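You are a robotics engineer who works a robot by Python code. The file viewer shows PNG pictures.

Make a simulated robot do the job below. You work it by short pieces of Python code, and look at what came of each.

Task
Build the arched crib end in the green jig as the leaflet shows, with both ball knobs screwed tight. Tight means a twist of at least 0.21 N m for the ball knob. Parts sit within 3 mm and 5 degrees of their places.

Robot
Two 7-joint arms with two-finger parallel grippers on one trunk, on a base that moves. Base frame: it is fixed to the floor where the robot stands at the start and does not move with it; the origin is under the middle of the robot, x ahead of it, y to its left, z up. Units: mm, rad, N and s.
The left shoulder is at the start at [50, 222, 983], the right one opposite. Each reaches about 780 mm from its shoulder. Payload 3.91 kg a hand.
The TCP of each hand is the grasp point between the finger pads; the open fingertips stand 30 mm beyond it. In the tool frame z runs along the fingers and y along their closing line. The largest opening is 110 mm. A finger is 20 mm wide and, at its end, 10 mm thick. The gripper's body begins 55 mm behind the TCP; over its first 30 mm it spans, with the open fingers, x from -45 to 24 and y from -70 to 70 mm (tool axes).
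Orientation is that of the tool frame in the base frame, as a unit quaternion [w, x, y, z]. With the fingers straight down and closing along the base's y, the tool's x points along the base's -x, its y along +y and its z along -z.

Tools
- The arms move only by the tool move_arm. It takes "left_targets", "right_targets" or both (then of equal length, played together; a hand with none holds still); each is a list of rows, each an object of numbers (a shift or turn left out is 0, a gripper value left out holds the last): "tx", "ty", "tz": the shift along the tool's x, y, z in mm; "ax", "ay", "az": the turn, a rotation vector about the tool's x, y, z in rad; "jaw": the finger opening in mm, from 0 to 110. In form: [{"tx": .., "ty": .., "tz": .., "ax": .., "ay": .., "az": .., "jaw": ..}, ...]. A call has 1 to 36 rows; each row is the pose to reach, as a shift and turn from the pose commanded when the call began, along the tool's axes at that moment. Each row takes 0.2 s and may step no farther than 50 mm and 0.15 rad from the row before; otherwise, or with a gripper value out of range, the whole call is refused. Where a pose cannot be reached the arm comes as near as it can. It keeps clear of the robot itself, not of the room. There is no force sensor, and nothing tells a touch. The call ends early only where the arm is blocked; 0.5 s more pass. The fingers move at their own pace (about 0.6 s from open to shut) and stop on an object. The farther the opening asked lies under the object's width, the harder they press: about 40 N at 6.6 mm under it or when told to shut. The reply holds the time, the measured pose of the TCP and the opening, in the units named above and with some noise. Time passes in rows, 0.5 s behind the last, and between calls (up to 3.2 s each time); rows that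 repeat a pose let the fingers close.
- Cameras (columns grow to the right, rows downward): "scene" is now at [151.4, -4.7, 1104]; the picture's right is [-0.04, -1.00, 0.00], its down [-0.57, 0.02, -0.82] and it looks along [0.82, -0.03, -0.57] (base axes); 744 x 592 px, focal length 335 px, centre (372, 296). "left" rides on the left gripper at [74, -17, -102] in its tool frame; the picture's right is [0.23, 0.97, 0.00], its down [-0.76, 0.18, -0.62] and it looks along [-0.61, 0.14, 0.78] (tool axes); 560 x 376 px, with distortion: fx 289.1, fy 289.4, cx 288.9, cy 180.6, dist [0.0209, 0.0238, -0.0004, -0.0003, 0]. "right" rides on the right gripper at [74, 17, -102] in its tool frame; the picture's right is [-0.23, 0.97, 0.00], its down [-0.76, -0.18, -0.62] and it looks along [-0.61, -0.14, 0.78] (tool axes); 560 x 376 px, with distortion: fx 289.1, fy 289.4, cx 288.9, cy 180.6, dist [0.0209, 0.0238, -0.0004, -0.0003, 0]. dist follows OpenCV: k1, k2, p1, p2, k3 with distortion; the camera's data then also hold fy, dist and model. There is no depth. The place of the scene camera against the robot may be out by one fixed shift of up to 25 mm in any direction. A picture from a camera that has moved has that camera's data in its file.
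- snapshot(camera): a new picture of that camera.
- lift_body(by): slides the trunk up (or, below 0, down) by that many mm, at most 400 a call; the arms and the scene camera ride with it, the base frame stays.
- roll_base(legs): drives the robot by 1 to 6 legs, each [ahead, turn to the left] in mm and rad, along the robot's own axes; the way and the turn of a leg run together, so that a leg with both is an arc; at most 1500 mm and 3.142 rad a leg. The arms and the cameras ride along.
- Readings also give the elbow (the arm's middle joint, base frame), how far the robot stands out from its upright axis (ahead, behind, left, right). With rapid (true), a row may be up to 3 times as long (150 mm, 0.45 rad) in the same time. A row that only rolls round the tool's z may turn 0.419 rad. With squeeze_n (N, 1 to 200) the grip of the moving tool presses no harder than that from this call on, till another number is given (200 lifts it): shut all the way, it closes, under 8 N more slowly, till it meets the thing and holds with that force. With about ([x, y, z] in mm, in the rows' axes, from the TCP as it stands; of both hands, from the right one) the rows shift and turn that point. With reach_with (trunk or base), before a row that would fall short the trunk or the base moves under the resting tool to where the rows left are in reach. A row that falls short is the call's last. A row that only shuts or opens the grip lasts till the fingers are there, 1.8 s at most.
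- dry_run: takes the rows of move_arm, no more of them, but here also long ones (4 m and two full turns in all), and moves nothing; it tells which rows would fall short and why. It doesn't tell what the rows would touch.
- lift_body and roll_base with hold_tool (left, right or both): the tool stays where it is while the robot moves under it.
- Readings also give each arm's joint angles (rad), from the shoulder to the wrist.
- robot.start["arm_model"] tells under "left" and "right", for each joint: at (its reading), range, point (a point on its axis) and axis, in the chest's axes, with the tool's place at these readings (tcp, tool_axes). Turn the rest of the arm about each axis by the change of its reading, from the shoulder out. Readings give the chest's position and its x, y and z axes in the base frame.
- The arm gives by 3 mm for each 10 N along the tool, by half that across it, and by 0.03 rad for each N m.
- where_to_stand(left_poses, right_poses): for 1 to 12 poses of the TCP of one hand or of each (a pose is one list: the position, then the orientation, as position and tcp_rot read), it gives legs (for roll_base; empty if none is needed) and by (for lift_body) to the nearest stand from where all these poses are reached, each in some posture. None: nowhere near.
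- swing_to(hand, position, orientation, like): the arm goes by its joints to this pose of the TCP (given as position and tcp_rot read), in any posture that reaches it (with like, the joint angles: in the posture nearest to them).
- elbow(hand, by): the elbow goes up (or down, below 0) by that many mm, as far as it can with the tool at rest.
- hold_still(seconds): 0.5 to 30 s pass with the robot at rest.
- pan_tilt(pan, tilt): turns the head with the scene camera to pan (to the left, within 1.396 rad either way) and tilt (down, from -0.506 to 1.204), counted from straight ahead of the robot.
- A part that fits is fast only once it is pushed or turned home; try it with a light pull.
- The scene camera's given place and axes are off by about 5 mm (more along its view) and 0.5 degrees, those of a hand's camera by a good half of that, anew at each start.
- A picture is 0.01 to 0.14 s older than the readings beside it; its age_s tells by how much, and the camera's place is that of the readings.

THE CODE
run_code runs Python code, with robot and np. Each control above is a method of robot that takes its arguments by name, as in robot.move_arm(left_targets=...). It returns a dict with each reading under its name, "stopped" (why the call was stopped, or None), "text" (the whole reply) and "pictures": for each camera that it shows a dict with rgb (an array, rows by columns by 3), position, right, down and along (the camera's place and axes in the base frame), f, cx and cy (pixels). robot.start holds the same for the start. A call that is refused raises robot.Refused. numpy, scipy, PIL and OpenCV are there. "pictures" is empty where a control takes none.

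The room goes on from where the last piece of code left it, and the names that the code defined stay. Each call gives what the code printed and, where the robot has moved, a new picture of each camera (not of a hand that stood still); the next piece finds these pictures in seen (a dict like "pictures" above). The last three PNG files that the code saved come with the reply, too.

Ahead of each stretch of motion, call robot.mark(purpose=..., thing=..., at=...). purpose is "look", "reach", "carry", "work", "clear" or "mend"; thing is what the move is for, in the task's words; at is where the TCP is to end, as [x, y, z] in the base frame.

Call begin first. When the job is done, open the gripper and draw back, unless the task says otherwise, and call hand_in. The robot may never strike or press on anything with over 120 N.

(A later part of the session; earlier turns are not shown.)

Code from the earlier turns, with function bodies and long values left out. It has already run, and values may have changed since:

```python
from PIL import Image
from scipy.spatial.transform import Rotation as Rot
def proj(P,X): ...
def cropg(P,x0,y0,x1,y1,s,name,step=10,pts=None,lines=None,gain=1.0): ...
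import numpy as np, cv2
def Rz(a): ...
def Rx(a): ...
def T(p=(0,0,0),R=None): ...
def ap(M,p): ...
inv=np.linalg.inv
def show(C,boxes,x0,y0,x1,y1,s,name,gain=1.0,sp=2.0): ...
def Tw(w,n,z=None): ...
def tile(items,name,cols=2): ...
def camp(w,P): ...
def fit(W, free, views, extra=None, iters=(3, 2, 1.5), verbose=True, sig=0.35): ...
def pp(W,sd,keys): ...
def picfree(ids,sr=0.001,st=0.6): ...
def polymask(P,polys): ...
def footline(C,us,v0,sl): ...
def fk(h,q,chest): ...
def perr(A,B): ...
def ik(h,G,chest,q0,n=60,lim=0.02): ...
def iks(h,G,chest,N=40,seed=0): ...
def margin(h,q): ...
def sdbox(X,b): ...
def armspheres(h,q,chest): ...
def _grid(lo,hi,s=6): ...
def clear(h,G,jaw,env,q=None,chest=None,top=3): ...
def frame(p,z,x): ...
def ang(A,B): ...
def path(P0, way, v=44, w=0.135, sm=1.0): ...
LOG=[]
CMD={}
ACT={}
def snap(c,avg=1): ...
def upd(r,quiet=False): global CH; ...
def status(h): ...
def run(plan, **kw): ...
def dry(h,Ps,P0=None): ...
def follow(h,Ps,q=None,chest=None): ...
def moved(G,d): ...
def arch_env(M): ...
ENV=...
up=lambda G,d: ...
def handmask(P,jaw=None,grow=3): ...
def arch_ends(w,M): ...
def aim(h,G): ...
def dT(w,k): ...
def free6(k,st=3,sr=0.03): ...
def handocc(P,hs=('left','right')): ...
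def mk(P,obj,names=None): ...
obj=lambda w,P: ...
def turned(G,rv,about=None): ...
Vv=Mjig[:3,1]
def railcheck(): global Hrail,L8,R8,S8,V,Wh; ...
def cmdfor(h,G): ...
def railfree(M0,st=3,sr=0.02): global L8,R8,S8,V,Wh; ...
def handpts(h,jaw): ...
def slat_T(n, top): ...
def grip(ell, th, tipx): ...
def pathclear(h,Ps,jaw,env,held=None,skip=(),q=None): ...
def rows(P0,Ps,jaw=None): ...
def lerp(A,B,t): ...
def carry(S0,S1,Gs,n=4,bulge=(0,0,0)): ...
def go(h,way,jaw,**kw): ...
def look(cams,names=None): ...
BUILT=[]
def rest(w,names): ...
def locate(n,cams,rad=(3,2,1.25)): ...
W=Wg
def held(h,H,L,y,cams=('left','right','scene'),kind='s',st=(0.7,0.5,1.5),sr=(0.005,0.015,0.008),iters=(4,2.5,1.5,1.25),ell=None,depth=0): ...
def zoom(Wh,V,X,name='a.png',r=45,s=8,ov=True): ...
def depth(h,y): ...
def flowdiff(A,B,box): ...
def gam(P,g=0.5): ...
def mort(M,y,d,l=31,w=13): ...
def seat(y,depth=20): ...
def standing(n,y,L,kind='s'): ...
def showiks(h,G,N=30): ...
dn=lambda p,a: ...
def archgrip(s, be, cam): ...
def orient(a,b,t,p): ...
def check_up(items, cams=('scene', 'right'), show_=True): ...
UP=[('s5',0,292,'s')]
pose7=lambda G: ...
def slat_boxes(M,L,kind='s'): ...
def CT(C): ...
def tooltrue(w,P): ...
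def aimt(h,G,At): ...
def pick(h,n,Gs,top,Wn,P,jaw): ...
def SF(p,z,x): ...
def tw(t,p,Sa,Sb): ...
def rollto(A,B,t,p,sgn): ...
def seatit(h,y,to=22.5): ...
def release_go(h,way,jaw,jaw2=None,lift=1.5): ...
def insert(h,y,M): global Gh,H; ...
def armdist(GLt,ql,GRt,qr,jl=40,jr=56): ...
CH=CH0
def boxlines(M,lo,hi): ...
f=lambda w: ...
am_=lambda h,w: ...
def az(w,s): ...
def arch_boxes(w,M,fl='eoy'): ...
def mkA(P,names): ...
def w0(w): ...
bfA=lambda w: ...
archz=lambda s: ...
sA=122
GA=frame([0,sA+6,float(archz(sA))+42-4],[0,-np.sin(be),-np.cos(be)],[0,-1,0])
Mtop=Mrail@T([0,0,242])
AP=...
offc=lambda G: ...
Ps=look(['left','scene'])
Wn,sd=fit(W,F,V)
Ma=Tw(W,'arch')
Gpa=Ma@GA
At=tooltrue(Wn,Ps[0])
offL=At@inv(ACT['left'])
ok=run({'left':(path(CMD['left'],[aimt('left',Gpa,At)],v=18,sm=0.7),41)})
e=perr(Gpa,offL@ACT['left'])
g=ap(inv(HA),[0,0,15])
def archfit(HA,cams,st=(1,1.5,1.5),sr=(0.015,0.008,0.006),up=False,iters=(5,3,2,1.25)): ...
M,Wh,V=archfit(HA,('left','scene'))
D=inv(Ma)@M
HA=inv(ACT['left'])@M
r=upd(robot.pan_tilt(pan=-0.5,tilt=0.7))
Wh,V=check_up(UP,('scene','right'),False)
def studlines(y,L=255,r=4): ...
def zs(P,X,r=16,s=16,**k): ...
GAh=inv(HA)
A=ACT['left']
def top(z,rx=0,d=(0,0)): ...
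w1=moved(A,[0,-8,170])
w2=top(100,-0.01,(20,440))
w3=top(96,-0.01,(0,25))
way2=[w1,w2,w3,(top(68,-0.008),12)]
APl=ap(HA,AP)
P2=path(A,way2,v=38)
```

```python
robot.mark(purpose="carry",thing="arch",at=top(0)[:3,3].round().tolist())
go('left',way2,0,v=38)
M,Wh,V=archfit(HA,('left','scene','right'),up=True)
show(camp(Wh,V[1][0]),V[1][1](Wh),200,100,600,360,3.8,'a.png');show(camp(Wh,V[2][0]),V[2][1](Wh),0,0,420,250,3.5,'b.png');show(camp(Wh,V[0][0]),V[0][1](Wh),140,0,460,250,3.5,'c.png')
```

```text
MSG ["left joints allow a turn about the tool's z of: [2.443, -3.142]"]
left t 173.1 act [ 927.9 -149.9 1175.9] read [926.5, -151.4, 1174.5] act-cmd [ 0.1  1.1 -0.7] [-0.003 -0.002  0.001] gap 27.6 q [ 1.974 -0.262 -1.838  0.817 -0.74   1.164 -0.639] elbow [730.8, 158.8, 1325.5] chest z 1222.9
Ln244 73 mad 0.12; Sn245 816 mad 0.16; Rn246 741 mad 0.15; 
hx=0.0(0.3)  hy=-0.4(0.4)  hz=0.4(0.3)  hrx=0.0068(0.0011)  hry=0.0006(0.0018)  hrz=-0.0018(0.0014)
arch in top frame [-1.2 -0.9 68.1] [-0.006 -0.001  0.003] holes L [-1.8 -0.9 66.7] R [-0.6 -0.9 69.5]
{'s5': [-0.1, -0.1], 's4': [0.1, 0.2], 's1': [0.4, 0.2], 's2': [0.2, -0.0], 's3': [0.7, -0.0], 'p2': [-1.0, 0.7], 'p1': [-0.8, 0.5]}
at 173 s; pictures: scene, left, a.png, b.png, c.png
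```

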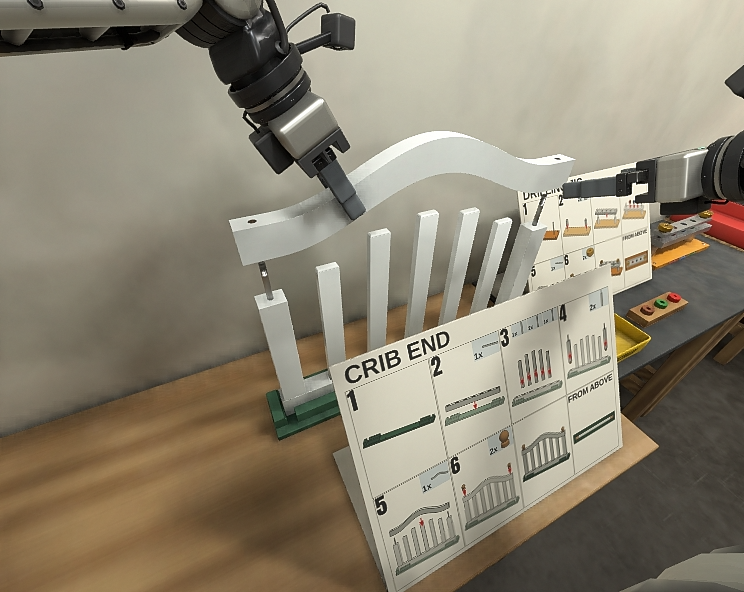

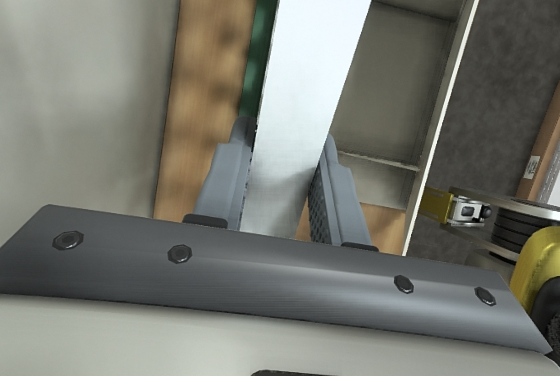

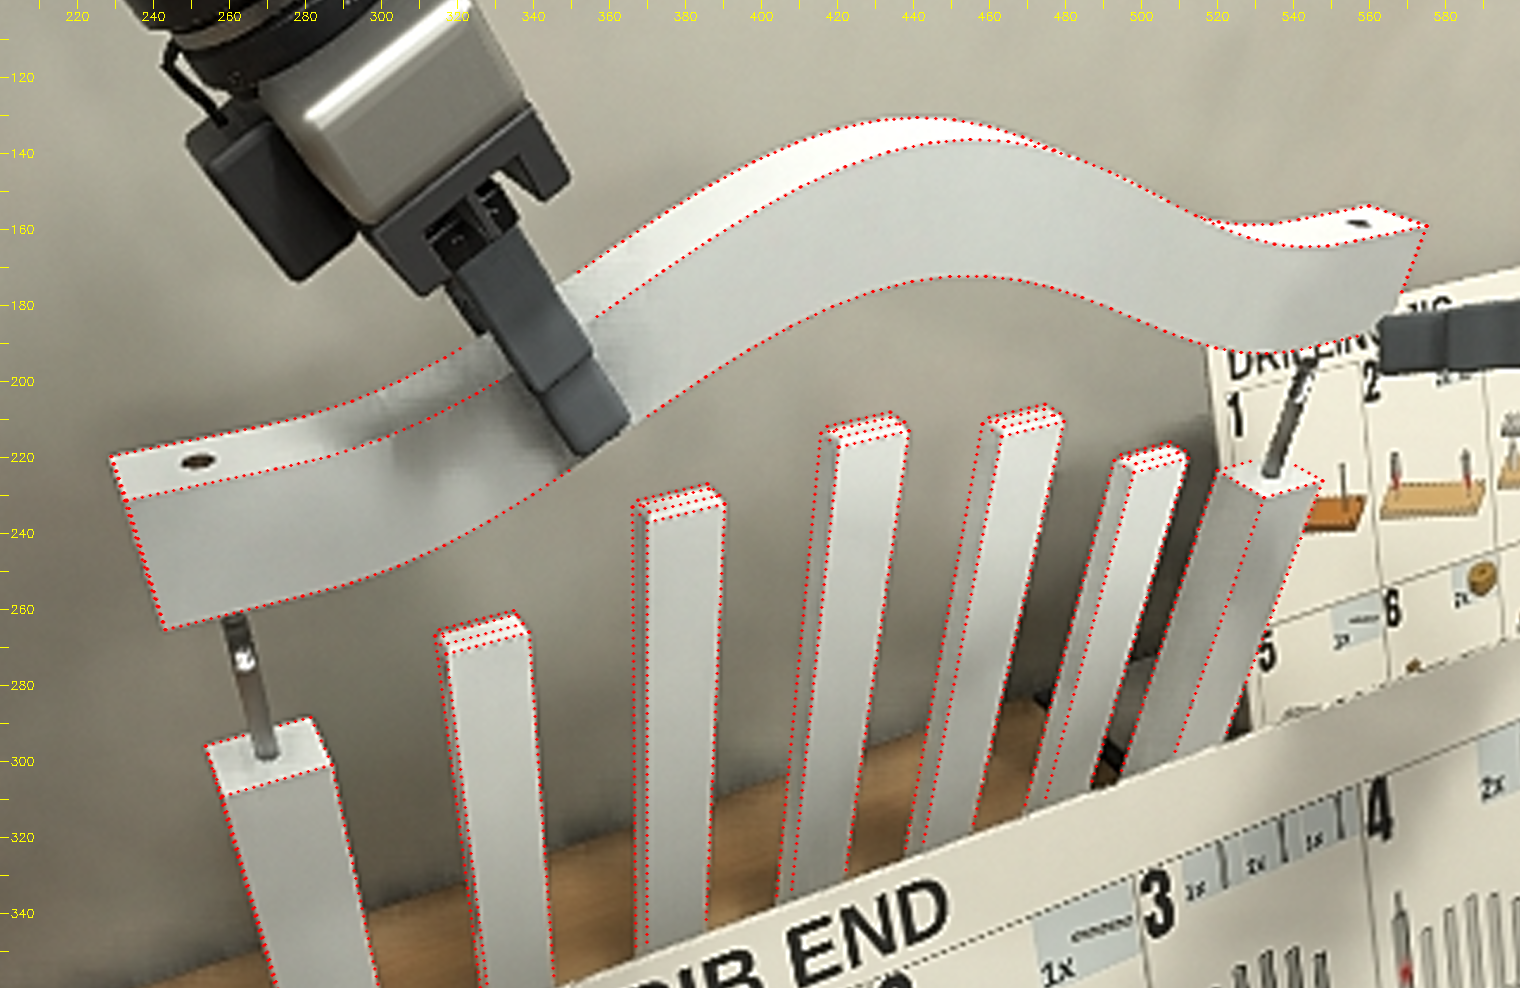

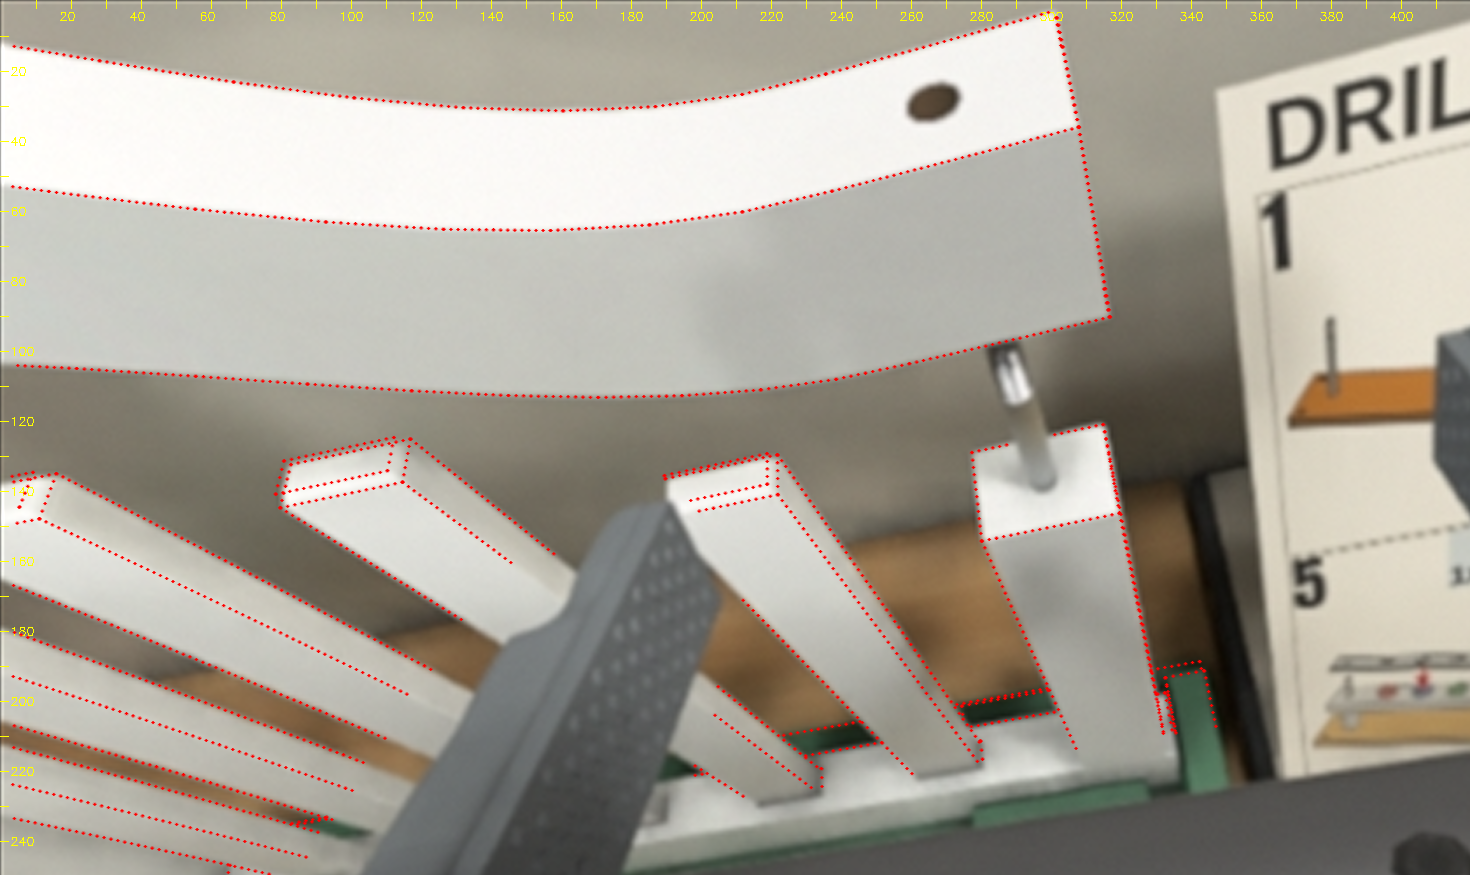

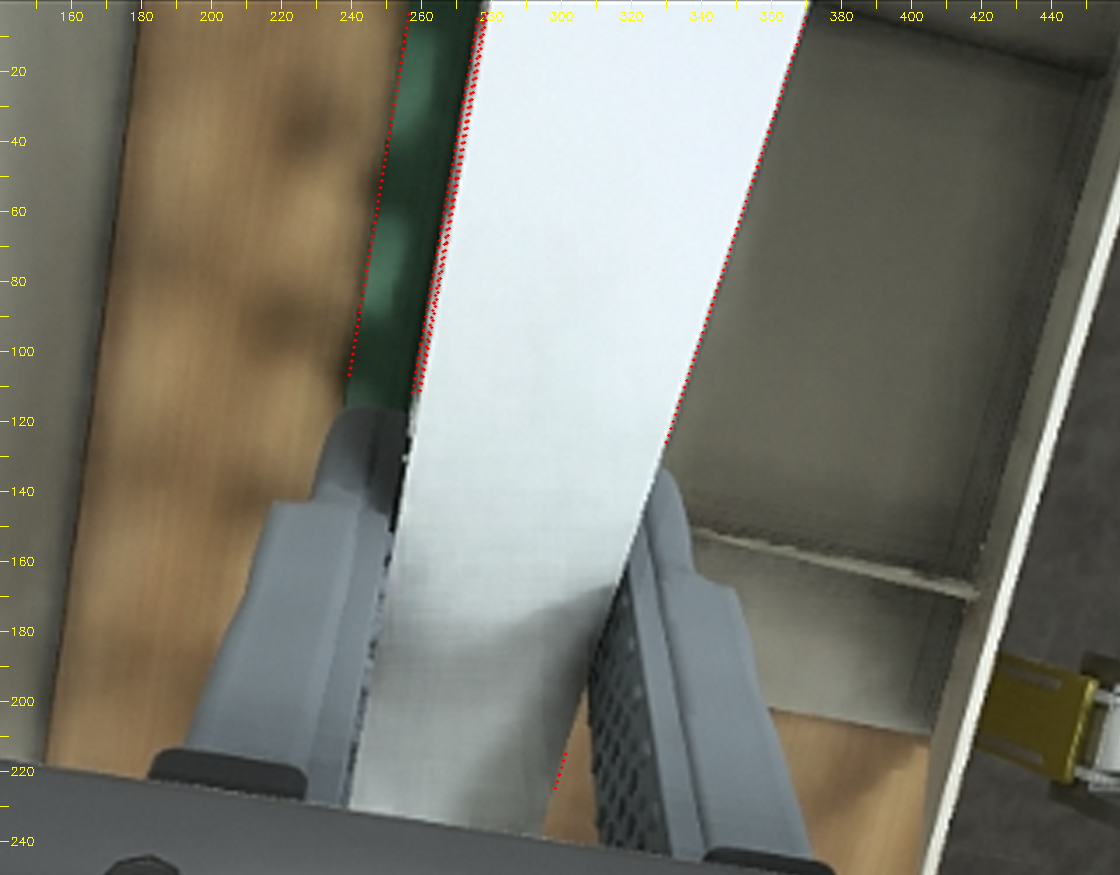

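```python
HA=inv(ACT['left'])@M;GAh=inv(HA)
go('left',[(top(58.5,-0.004,(-0.6,0.5)),4)],0,sm=0.4)
M,Wh,V=archfit(HA,('left','scene','right'),st=(0.6,0.6,0.6),sr=(0.004,0.003,0.003),up=True,iters=(3,2,1.25))
```

```text
MSG ["left joints allow a turn about the tool's z of: [2.443, -3.142]"]
left t 174.4 act [ 929.2 -149.9 1168.3] read [927.6, -150.5, 1166.1] act-cmd [ 0.6 -0.3  1. ] [ 0.001  0.002 -0.004] gap 27.6 q [ 1.957 -0.264 -1.843  0.817 -0.747  1.161 -0.651] elbow [735.3, 157.6, 1323.1] chest z 1222.9
Ln249 104 mad 0.13; Sn250 802 mad 0.17; Rn251 751 mad 0.18; 
hx=0.1(0.3)  hy=0.7(0.3)  hz=-1.0(0.2)  hrx=-0.0020(0.0010)  hry=-0.0024(0.0016)  hrz=-0.0005(0.0012)
arch in top frame [-1. -0. 59.] [-0.002  0.002 -0.005] holes L [ 0.2 -0.  58.5] R [-2.2 -0.  59.6]
{'s5': [0.2, -0.3], 's4': [0.3, -0.0], 's1': [0.7, -0.0], 's2': [0.4, -0.3], 's3': [0.8, -0.1], 'p2': [-0.7, 0.3], 'p1': [-0.5, 0.5]}
at 174 s; pictures: scene, left
```

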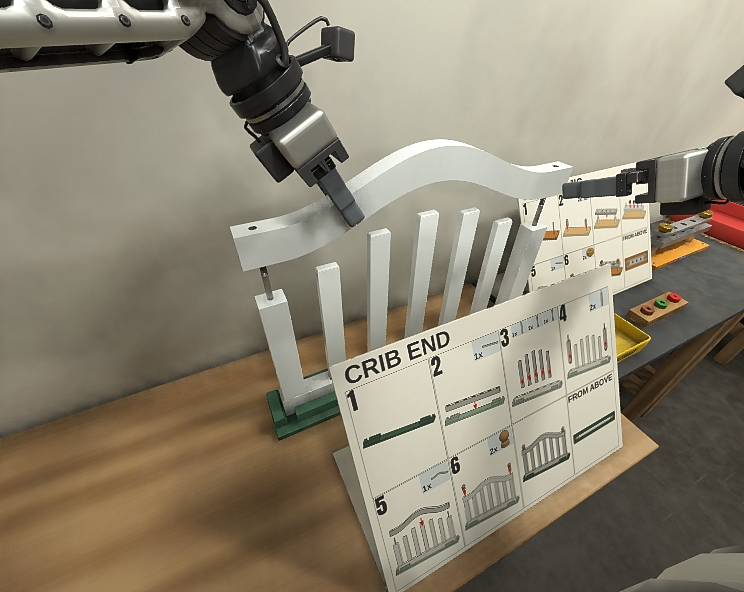

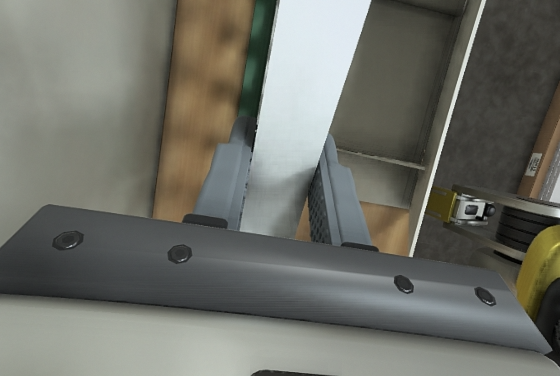

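```python
HA=inv(ACT['left'])@M;GAh=inv(HA)
def topz(z,rx,rz,d): return Mtop@T([d[0],d[1],z],Rz(rz)@Rx(rx))@GAh
go('left',[(topz(56.5,-0.002,-0.0015,(-0.7,0.3)),3),(topz(49.5,-0.002,-0.0015,(-0.7,0.3)),2.5)],0,sm=0.3)
M,Wh,V=archfit(HA,('left','scene','right'),st=(0.6,0.6,0.6),sr=(0.008,0.003,0.003),up=True,iters=(4,2,1.25))
```

```text
MSG ["left joints allow a turn about the tool's z of: [2.443, -3.142]"]
left t 175.5 act [ 927.2 -148.8 1158.4] read [926.6, -149.9, 1158.5] act-cmd [-1.1  0.6  0.5] [ 0.     0.001 -0.   ] gap 27.6 q [ 1.948 -0.251 -1.854  0.852 -0.757  1.127 -0.634] elbow [734.1, 164.3, 1321.3] chest z 1222.9
Ln254 74 mad 0.16; Sn255 799 mad 0.16; Rn256 735 mad 0.16; 
hx=0.7(0.3)  hy=-0.6(0.3)  hz=0.6(0.3)  hrx=0.0002(0.0010)  hry=0.0007(0.0016)  hrz=-0.0001(0.0013)
arch in top frame [-1.1  0.7 49.7] [-0.002 -0.     0.003] holes L [-1.7  0.7 49.2] R [-0.5  0.7 50.2]
{'s5': [-0.2, -0.0], 's4': [0.0, 0.3], 's1': [0.3, 0.3], 's2': [-0.0, -0.1], 's3': [0.4, 0.1], 'p2': [-0.9, 0.8], 'p1': [-1.0, 0.4]}
at 176 s; pictures: scene, left
```

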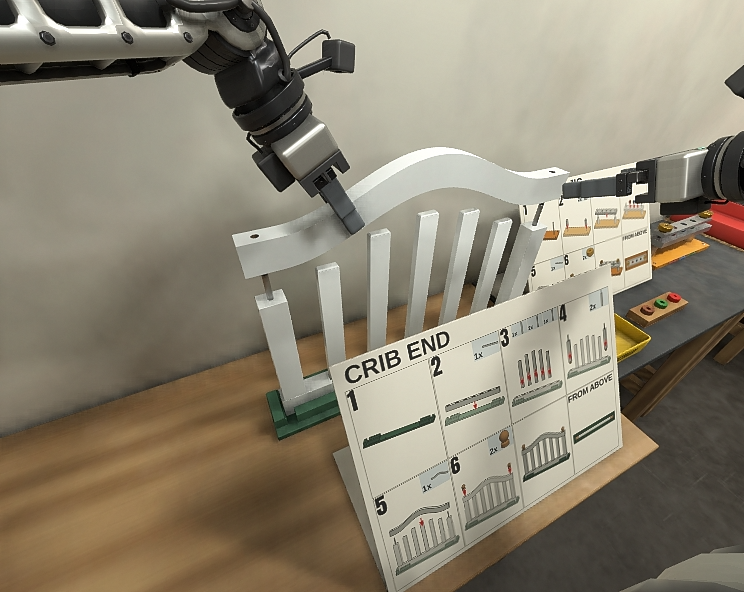

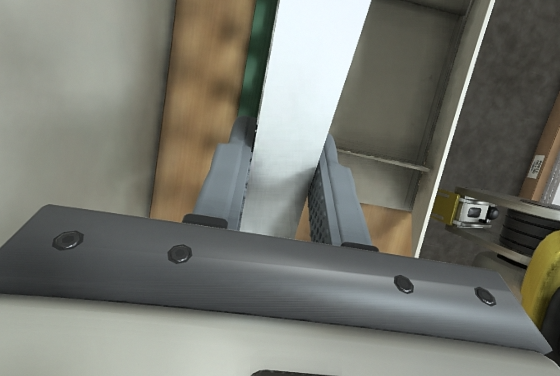

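```python
HA=inv(ACT['left'])@M;GAh=inv(HA)
go('left',[(topz(27,-0.001,0.001,(-0.3,0.3)),7)],0,sm=0.4)
M,Wh,V=archfit(HA,('left','scene','right'),st=(0.6,0.6,0.6),sr=(0.008,0.003,0.003),up=True,iters=(4,2,1.25))
show(camp(Wh,V[1][0]),V[1][1](Wh),200,130,600,340,3.8,'a.png')
```

```text
MSG ["left joints allow a turn about the tool's z of: [2.443, -3.142]"]
left t 177.0 act [ 929.  -149.3 1136.3] read [928.2, -151.1, 1135.4] act-cmd [-0.3  0.5  1. ] [-0.023 -0.002 -0.001] gap 27.7 q [ 1.904 -0.236 -1.866  0.89  -0.777  1.065 -0.639] elbow [741.3, 166.5, 1314.3] chest z 1223.0
Ln259 71 mad 0.12; Sn260 768 mad 0.18; Rn261 707 mad 0.20; 
hx=-0.2(0.3)  hy=-0.1(0.3)  hz=0.2(0.3)  hrx=-0.0075(0.0011)  hry=0.0015(0.0017)  hrz=-0.0005(0.0012)
arch in top frame [ 0.1 -1.6 31.6] [-0.032  0.    -0.   ] holes L [ 0.2 -1.7 24.3] R [ 0.1 -1.5 39. ]
{'s5': [-0.2, -0.2], 's4': [-0.3, 0.3], 's1': [0.2, 0.1], 's2': [0.0, -0.2], 's3': [0.6, 0.1], 'p2': [-0.8, -0.5], 'p1': [-0.4, -0.5]}
at 177 s; pictures: scene, left, a.png
```

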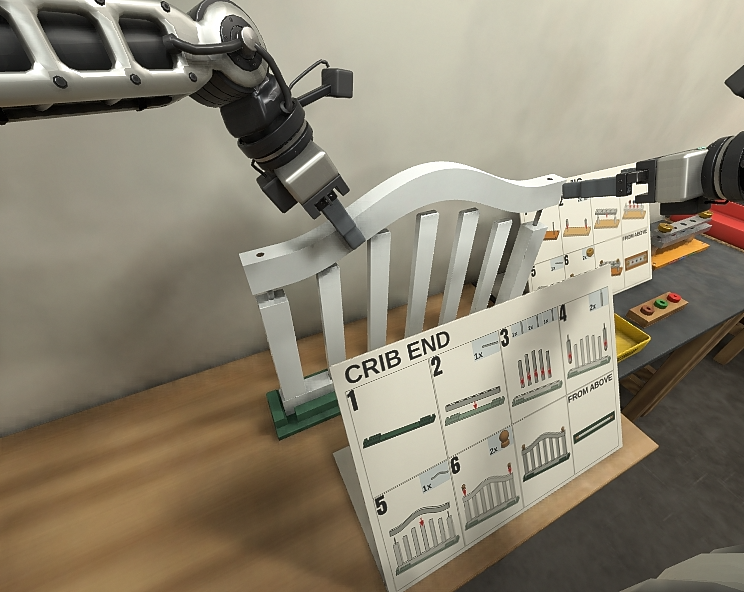

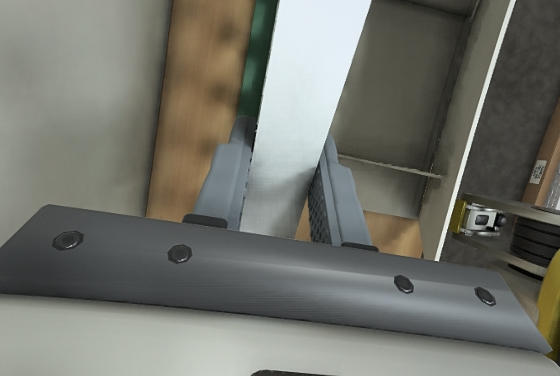

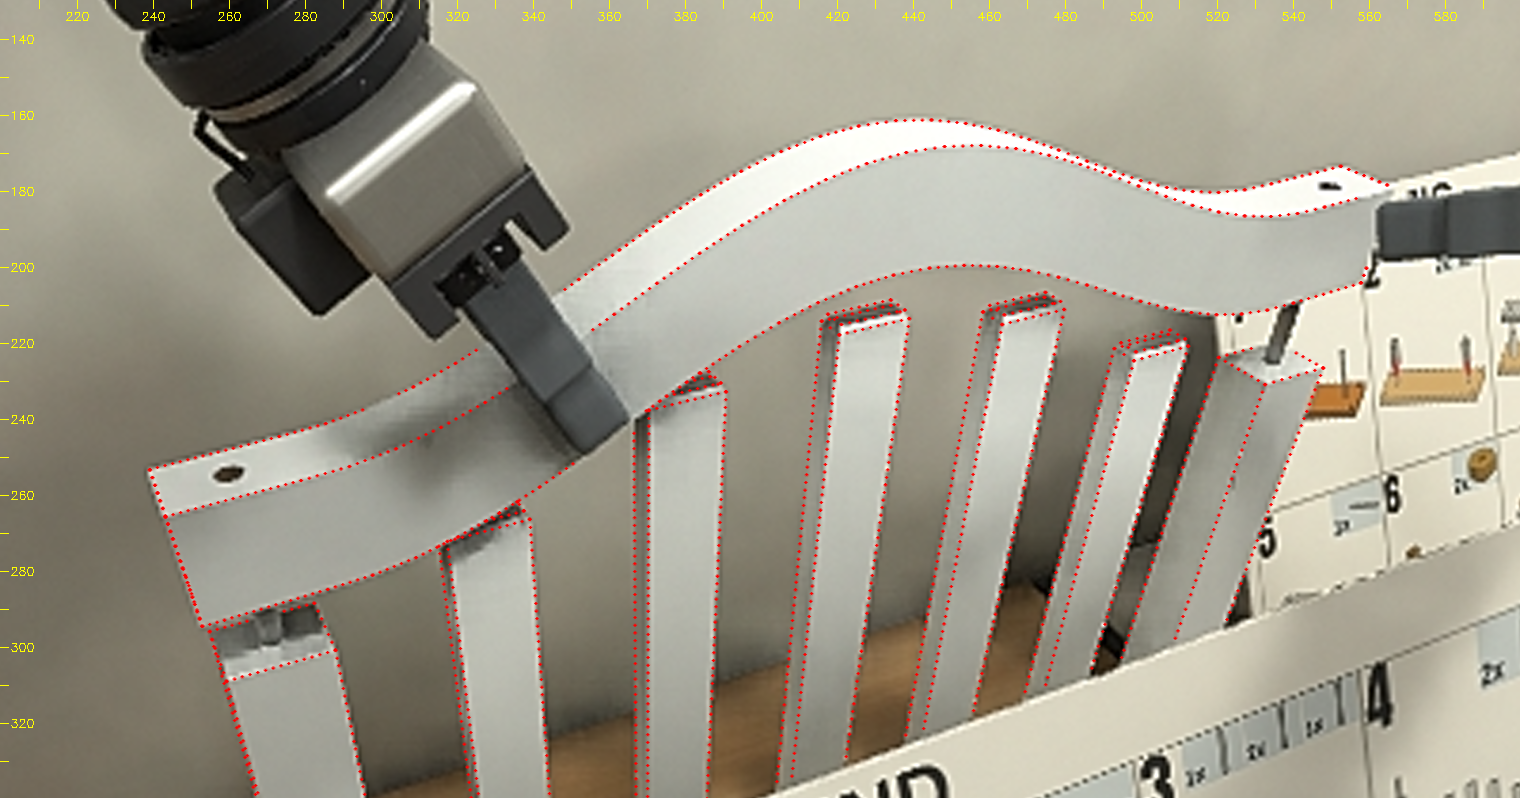

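```python
import inspect
Ps=look(['scene','left','right'])
for P,n in zip(Ps,['s','l','r']):
    Image.fromarray(P['rgb']).resize((P['rgb'].shape[1]*2,P['rgb'].shape[0]*2),Image.BICUBIC).save(f'/tmp/c_{n}.png')
print(sA,HA.round(3),GAh.round(3))
print(inv(Mtop)@M)
```

```text
122 [[  0.003  -0.877   0.481  83.345]
 [ -1.     -0.001   0.004  -1.031]
 [ -0.003  -0.481  -0.877 115.363]
 [  0.      0.      0.      1.   ]] [[  0.003  -1.     -0.003  -0.909]
 [ -0.877  -0.001  -0.481 128.525]
 [  0.481   0.004  -0.877  61.127]
 [  0.      0.      0.      1.   ]]
[[ 1.     0.     0.     0.106]
 [-0.     0.999  0.032 -1.576]
 [-0.    -0.032  0.999 31.64 ]
 [ 0.     0.     0.     1.   ]]
at 177 s; pictures: c_s.png, c_l.png, c_r.png
```

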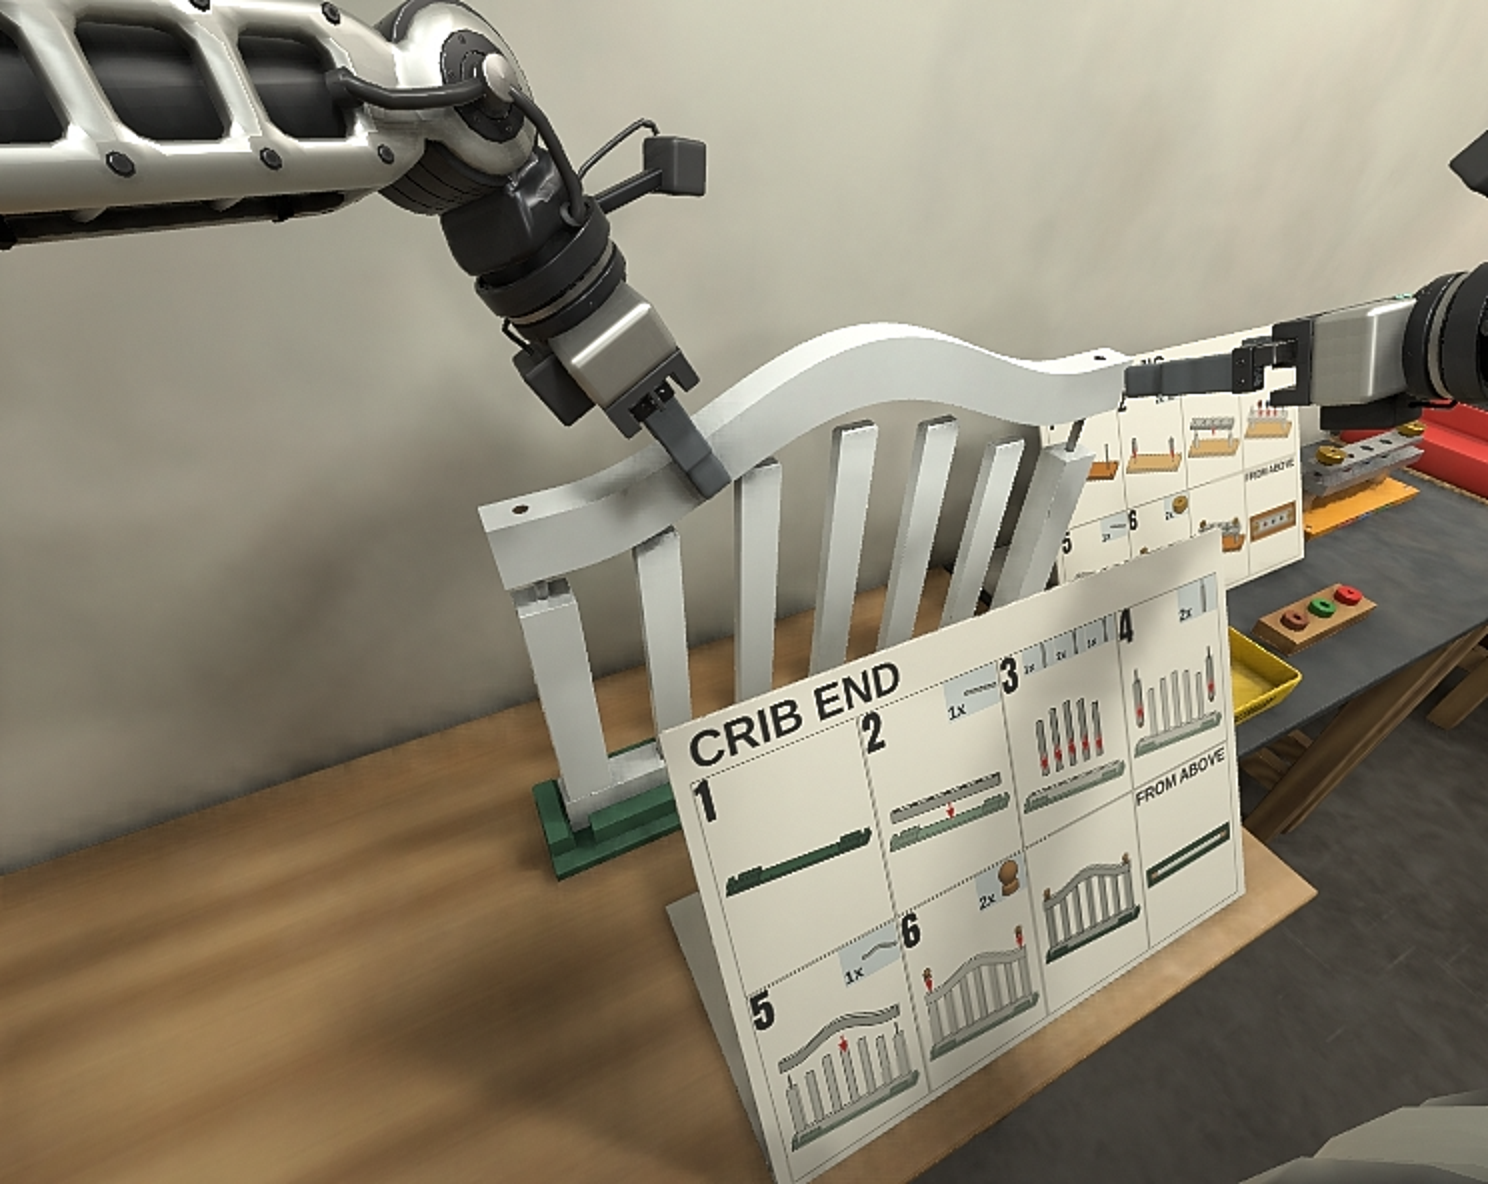

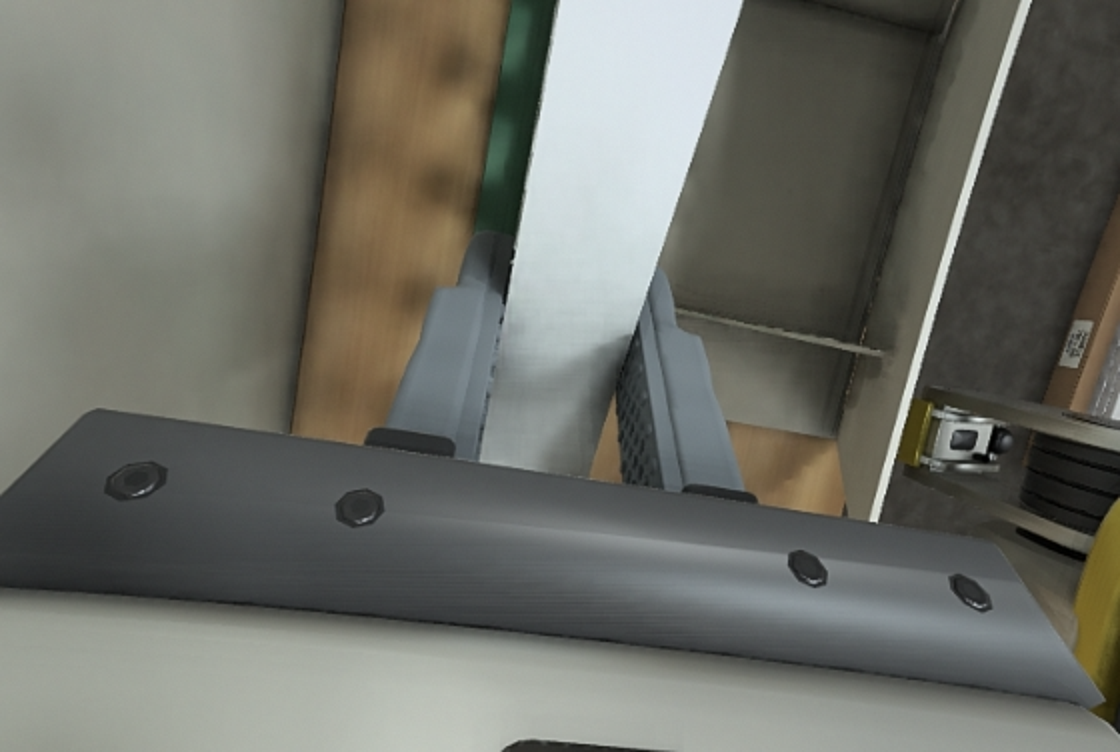

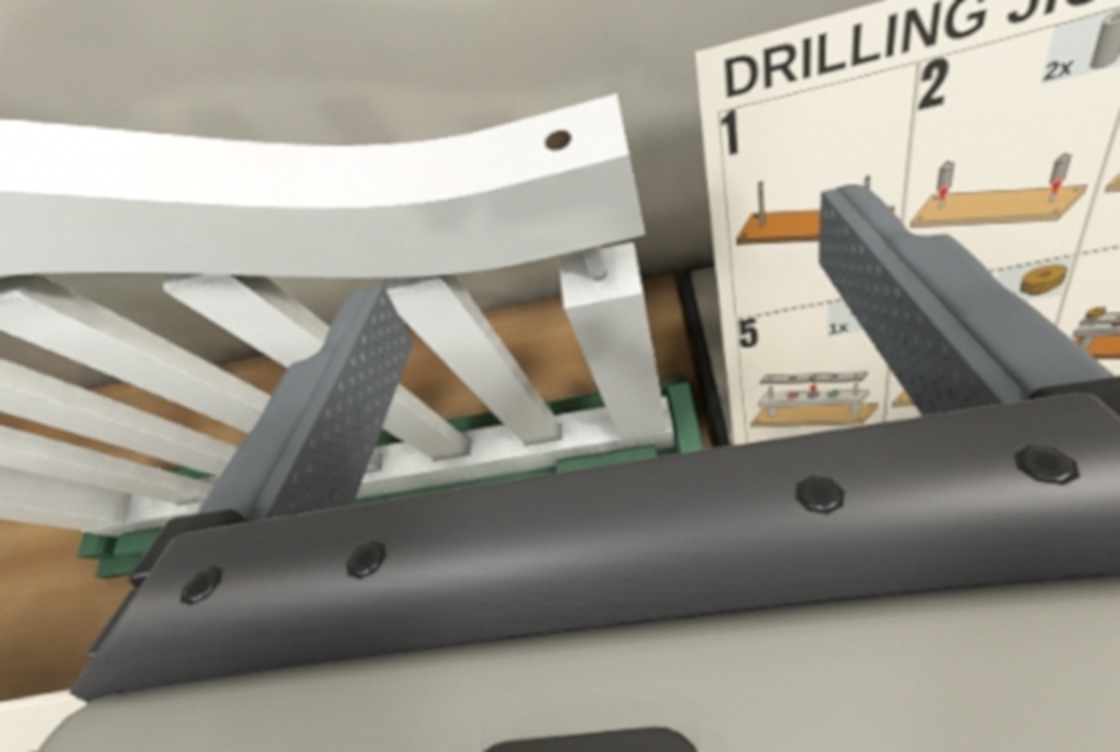

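```python
C=moved(CMD['left'],1.3*Vv)
robot.mark(purpose='mend',thing='arch',at=C[:3,3].round().tolist())
r=run({'left':([C],[0])}) if False else None
print(LOG[-1] if len(LOG) else None)
```

```text
{'r': {'stopped': None, 'text': "t: 177.0\nleft_position: [928.2, -151.1, 1135.4]\nleft_tcp_rot: [0.177, 0.708, -0.657, 0.188]\nleft_finger_gap: 27.7\nleft_joint angles: [1.904, -0.236, -1.866, 0.89, -0.777, 1.065, -0.639]\nleft_elbow: [741.3, 166.5, 1314.3]\nright_position: [863.4, -521.0, 1156.3]\nright_tcp_rot: [-0.015, 0.846, 0.031, 0.532]\nright_finger_gap: 109.9\nright_joint angles: [2.196, 2.142, -1.813, 1.948, -1.602, 0.85, -0.188]\nright_elbow: [425.2, -490.3, 1133.7]\nleft joints allow a turn about the tool's z of: [2.443, -3.142]\ntrunk travel left (down, up): [-468.0, 15.0]\nrobot x, y, heading: [434.9, -3.9, 0.116]\nstands out: [532.0, 293.0, 293.0, 632.0]\nchest position: [435.7, -2.0, 1223.0]\nchest axes: [[0.9936, 0.113, -0.0001], [-0.113, 0.9936, -0.0001], [0.0001, 0.0001, 1.0]]\nhead pan, tilt: [-0.499, 0.698]", 't': 177.0, 'left_position': [928.2, -151.1, 1135.4], 'left_tcp_rot': [0.177, 0.708, -0.657, 0.188], 'left_finger_gap': 27.7, 'left_joint angles': [1.904, -0.236, -1.866, 0.89, -0.777, 1.065, -0.639], 'left_elbow': [741.3, 166.5, 1314.3], 'right_position': [863.4, -521.0, 1156.3], 'right_tcp_rot': [-0.015, 0.846, 0.031, 0.532], 'right_finger_gap': 109.9, 'right_joint angles': [2.196, 2.142, -1.813, 1.948, -1.602, 0.85, -0.188], 'right_elbow': [425.2, -490.3, 1133.7], "left joints allow a turn about the tool's z of": [2.443, -3.142], 'trunk travel left (down, up)': [-468.0, 15.0], 'robot x, y, heading': [434.9, -3.9, 0.116], 'stands out': [532.0, 293.0, 293.0, 632.0], 'chest position': [435.7, -2.0, 1223.0], 'chest axes': [[0.9936, 0.113, -0.0001],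 [-0.113, 0.9936, -0.0001], [0.0001, 0.0001, 1.0]], 'head pan, tilt': [-0.499, 0.698]}, 'left': {'position': array([ 946.8, -160.9, 1260.5]), 'right': array([-0.956, -0.268,  0.118]), 'down': array([-0.248,  0.956,  0.158]), 'along': array([-0.155,  0.122, -0.98 ]), 'f': 289.1, 'cx': 288.9, 'cy': 180.6, 'fy': 289.4, 'dist': array([ 0.021,  0.024, -0.   , -0.   ,  0.   ]), 'model': 'radial', 'age_s': 0.038, 'cam': 'left', 'id': 'Ln257', 'tool': array([[   0.065,   -0.997,    0.035,  929.01 ],
       [  -0.862,   -0.074,   -0.501, -149.277],
       [   0.502,    0.003,   -0.865, 1136.327],
       [   0.   ,    0.   ,    0.   ,    1.   ]]), 'jaw': 27.7, 'Q': {'left': array([ 1.904, -0.236, -1.866,  0.89 , -0.777,  1.065, -0.639]), 'right': array([ 2.196,  2.142, -1.813,  1.948, -1.602,  0.85 , -0.188])}, 'CH': array([[   0.993,   -0.116,    0.   ,  434.9  ],
       [   0.116,    0.993,    0.   ,   -3.9  ],
       [   0.   ,    0.   ,    1.   , 1223.   ],
       [   0.   ,    0.   ,    0.   ,    1.   ]]), 'GAP': {'left': 27.7, 'right': 109.9}, 'ACT': {'left': array([[   0.065,   -0.997,    0.035,  929.01 ],
       [  -0.862,   -0.074,   -0.501, -149.277],
       [   0.502,    0.003,   -0.865, 1136.327],
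       [   0.   ,    0.   ,    0.   ,    1.   ]]), 'right': array([[   0.431,    0.066,    0.9  ,  863.747],
       [   0.032,   -0.998,    0.058, -518.879],
       [   0.902,    0.004,   -0.432, 1158.595],
       [   0.   ,    0.   ,    0.   ,    1.   ]])}}, 'right': {'position': array([ 802.4, -539.9, 1269.9]), 'right': array([-0.033, -0.98 , -0.199]), 'down': array([-0.902,  0.115, -0.417]), 'along': array([ 0.431,  0.166, -0.887]), 'f': 289.1, 'cx': 288.9, 'cy': 180.6, 'fy': 289.4, 'dist': array([ 0.021,  0.024, -0.   , -0.   ,  0.   ]), 'model': 'radial', 'age_s': 0.037, 'cam': 'right', 'id': 'Rn258', 'tool': array([[   0.431,    0.066,    0.9  ,  863.572],
       [   0.032,   -0.998,    0.058, -518.706],
       [   0.902,    0.004,   -0.432, 1158.803],
       [   0.   ,    0.   ,    0.   ,    1.   ]]), 'jaw': 109.9, 'Q': {'left': array([ 1.904, -0.236, -1.866,  0.89 , -0.777,  1.065, -0.639]), 'right': array([ 2.196,  2.142, -1.813,  1.948, -1.602,  0.85 , -0.188])}, 'CH': array([[   0.993,   -0.116,    0.   ,  434.9  ],
       [   0.116,    0.993,    0.   ,   -3.9  ],
       [   0.   ,    0.   ,    1.   , 1223.   ],
       [   0.   ,    0.   ,    0.   ,    1.   ]]), 'GAP': {'left': 27.7, 'right': 109.9}, 'ACT': {'left': array([[   0.065,   -0.997,    0.035,  929.01 ],
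       [  -0.862,   -0.074,   -0.501, -149.277],
       [   0.502,    0.003,   -0.865, 1136.327],
       [   0.   ,    0.   ,    0.   ,    1.   ]]), 'right': array([[   0.431,    0.066,    0.9  ,  863.572],
       [   0.032,   -0.998,    0.058, -518.706],
       [   0.902,    0.004,   -0.432, 1158.803],
       [   0.   ,    0.   ,    0.   ,    1.   ]])}}, 'CMD': {'left': array([[   0.067,   -0.997,    0.034,  929.34 ],
       [  -0.874,   -0.075,   -0.481, -149.807],
       [   0.482,    0.003,   -0.876, 1135.321],
       [   0.   ,    0.   ,    0.   ,    1.   ]]), 'right': array([[   0.429,    0.069,    0.901,  862.907],
       [   0.031,   -0.998,    0.062, -518.562],
       [   0.903,    0.002,   -0.43 , 1153.975],
       [   0.   ,    0.   ,    0.   ,    1.   ]])}}
at 177 s; pictures: none, as the robot has not moved
```

```python
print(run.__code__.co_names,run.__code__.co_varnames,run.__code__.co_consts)
import dis,io
s=io.StringIO();dis.dis(run,file=s);print('\n'.join(l[16:].strip()[:70] for l in s.getvalue().splitlines() if any(k in l for k in('LOAD_','STORE','CALL','JUMP','IS_OP')))[:3500])
import linecache
ks=[k for k in linecache.cache if 'topz(' in ''.join(linecache.cache[k][2] if len(linecache.cache[k])>2 else [])]
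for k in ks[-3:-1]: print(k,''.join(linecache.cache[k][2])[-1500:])
```

```text
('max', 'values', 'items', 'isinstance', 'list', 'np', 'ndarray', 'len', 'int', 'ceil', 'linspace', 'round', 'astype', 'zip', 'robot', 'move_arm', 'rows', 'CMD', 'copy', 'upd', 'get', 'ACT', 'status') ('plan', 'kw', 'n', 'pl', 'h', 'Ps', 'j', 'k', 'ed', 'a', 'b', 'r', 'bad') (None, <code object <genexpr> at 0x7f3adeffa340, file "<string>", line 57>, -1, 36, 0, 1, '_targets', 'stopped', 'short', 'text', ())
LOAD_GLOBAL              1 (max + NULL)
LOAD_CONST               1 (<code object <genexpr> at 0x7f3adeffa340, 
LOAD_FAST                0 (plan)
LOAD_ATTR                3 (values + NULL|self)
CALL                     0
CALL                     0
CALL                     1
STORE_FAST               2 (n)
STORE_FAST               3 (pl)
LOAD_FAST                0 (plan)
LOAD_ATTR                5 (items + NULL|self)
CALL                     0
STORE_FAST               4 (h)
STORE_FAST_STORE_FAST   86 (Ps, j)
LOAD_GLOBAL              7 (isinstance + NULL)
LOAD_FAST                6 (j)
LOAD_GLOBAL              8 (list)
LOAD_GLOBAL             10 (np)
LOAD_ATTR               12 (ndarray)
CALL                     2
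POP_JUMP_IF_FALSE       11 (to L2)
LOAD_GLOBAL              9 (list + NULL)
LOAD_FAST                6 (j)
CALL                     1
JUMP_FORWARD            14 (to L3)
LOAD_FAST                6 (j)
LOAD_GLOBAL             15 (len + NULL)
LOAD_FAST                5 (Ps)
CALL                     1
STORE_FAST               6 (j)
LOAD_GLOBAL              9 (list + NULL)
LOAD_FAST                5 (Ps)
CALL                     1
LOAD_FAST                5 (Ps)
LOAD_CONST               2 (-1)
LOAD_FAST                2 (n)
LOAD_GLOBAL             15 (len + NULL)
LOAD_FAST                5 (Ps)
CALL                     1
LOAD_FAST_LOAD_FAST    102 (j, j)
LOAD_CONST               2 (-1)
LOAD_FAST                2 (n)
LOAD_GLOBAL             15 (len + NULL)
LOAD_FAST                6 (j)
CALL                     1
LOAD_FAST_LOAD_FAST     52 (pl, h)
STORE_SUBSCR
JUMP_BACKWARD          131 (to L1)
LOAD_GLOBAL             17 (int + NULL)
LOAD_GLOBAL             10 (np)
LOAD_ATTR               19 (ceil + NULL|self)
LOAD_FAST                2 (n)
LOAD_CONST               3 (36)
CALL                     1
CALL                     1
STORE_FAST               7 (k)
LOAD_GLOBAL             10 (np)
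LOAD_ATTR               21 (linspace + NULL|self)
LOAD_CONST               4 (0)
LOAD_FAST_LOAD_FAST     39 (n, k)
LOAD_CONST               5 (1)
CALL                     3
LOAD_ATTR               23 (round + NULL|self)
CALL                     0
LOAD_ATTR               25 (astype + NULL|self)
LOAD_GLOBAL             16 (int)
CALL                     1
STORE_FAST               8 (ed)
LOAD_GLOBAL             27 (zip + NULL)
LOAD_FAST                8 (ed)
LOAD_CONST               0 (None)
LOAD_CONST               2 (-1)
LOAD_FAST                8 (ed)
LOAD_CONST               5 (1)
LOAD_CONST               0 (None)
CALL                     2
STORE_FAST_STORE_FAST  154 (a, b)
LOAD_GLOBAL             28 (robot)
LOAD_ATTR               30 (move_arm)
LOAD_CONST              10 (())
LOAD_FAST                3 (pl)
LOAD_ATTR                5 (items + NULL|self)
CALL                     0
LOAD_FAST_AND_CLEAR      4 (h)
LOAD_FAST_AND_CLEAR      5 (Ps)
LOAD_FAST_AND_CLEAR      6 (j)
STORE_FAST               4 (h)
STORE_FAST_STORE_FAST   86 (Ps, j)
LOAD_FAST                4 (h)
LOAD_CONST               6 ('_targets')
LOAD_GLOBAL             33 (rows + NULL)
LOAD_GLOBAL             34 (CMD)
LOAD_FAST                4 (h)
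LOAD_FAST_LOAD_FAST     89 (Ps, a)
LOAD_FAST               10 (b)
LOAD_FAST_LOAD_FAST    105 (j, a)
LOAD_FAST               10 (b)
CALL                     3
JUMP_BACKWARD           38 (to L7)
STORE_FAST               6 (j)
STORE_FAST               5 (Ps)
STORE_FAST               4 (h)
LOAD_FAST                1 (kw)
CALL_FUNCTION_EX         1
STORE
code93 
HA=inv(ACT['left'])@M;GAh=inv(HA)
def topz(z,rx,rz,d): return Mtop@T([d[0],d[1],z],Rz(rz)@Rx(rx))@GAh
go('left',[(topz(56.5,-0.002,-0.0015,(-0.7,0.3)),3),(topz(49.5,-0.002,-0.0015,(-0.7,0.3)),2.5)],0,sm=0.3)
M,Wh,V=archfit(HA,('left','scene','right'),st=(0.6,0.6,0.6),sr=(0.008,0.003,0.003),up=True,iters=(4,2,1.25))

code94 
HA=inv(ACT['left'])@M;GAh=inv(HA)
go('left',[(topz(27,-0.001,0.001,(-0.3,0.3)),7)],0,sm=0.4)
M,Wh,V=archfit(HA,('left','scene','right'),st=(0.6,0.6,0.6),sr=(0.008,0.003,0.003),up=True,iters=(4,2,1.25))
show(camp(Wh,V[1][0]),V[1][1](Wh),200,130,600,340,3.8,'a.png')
at 177 s; pictures: none, as the robot has not moved
```

```python
C=moved(CMD['left'],1.3*Vv)
robot.mark(purpose='mend',thing='arch',at=C[:3,3].round().tolist())
HA=inv(ACT['left'])@M
r=run({'left':([C],0)})
M,Wh,V=archfit(HA,('left','scene','right'),st=(0.6,0.8,0.8),sr=(0.01,0.003,0.003),up=True,iters=(4,2,1.25))
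show(camp(Wh,V[1][0]),V[1][1](Wh),200,130,600,340,3.8,'a.png')
```

```text
MSG ["left joints allow a turn about the tool's z of: [2.443, -3.142]"]
left t 177.3 act [ 929.5 -149.4 1135.4] read [928.8, -150.2, 1135.1] act-cmd [ 0.2 -0.9  0.1] [-0.02  -0.003  0.001] gap 27.7 q [ 1.908 -0.234 -1.868  0.895 -0.777  1.065 -0.637] elbow [739.4, 167.8, 1312.4] chest z 1222.9
Ln267 71 mad 0.12; Sn268 761 mad 0.17; Rn269 679 mad 0.18; 
hx=-0.5(0.3)  hy=0.5(0.4)  hz=0.7(0.3)  hrx=-0.0036(0.0011)  hry=0.0014(0.0017)  hrz=-0.0018(0.0013)
arch in top frame [ 0.1 -1.2 31.4] [-0.033 -0.     0.   ] holes L [ 0.  -1.3 24. ] R [ 0.2 -1.1 38.8]
{'s5': [0.0, -0.4], 's4': [-0.2, 0.1], 's1': [0.4, -0.1], 's2': [0.3, -0.4], 's3': [0.9, -0.1], 'p2': [-0.8, 0.3], 'p1': [-0.0, 0.1]}
at 177 s; pictures: scene, a.png
```

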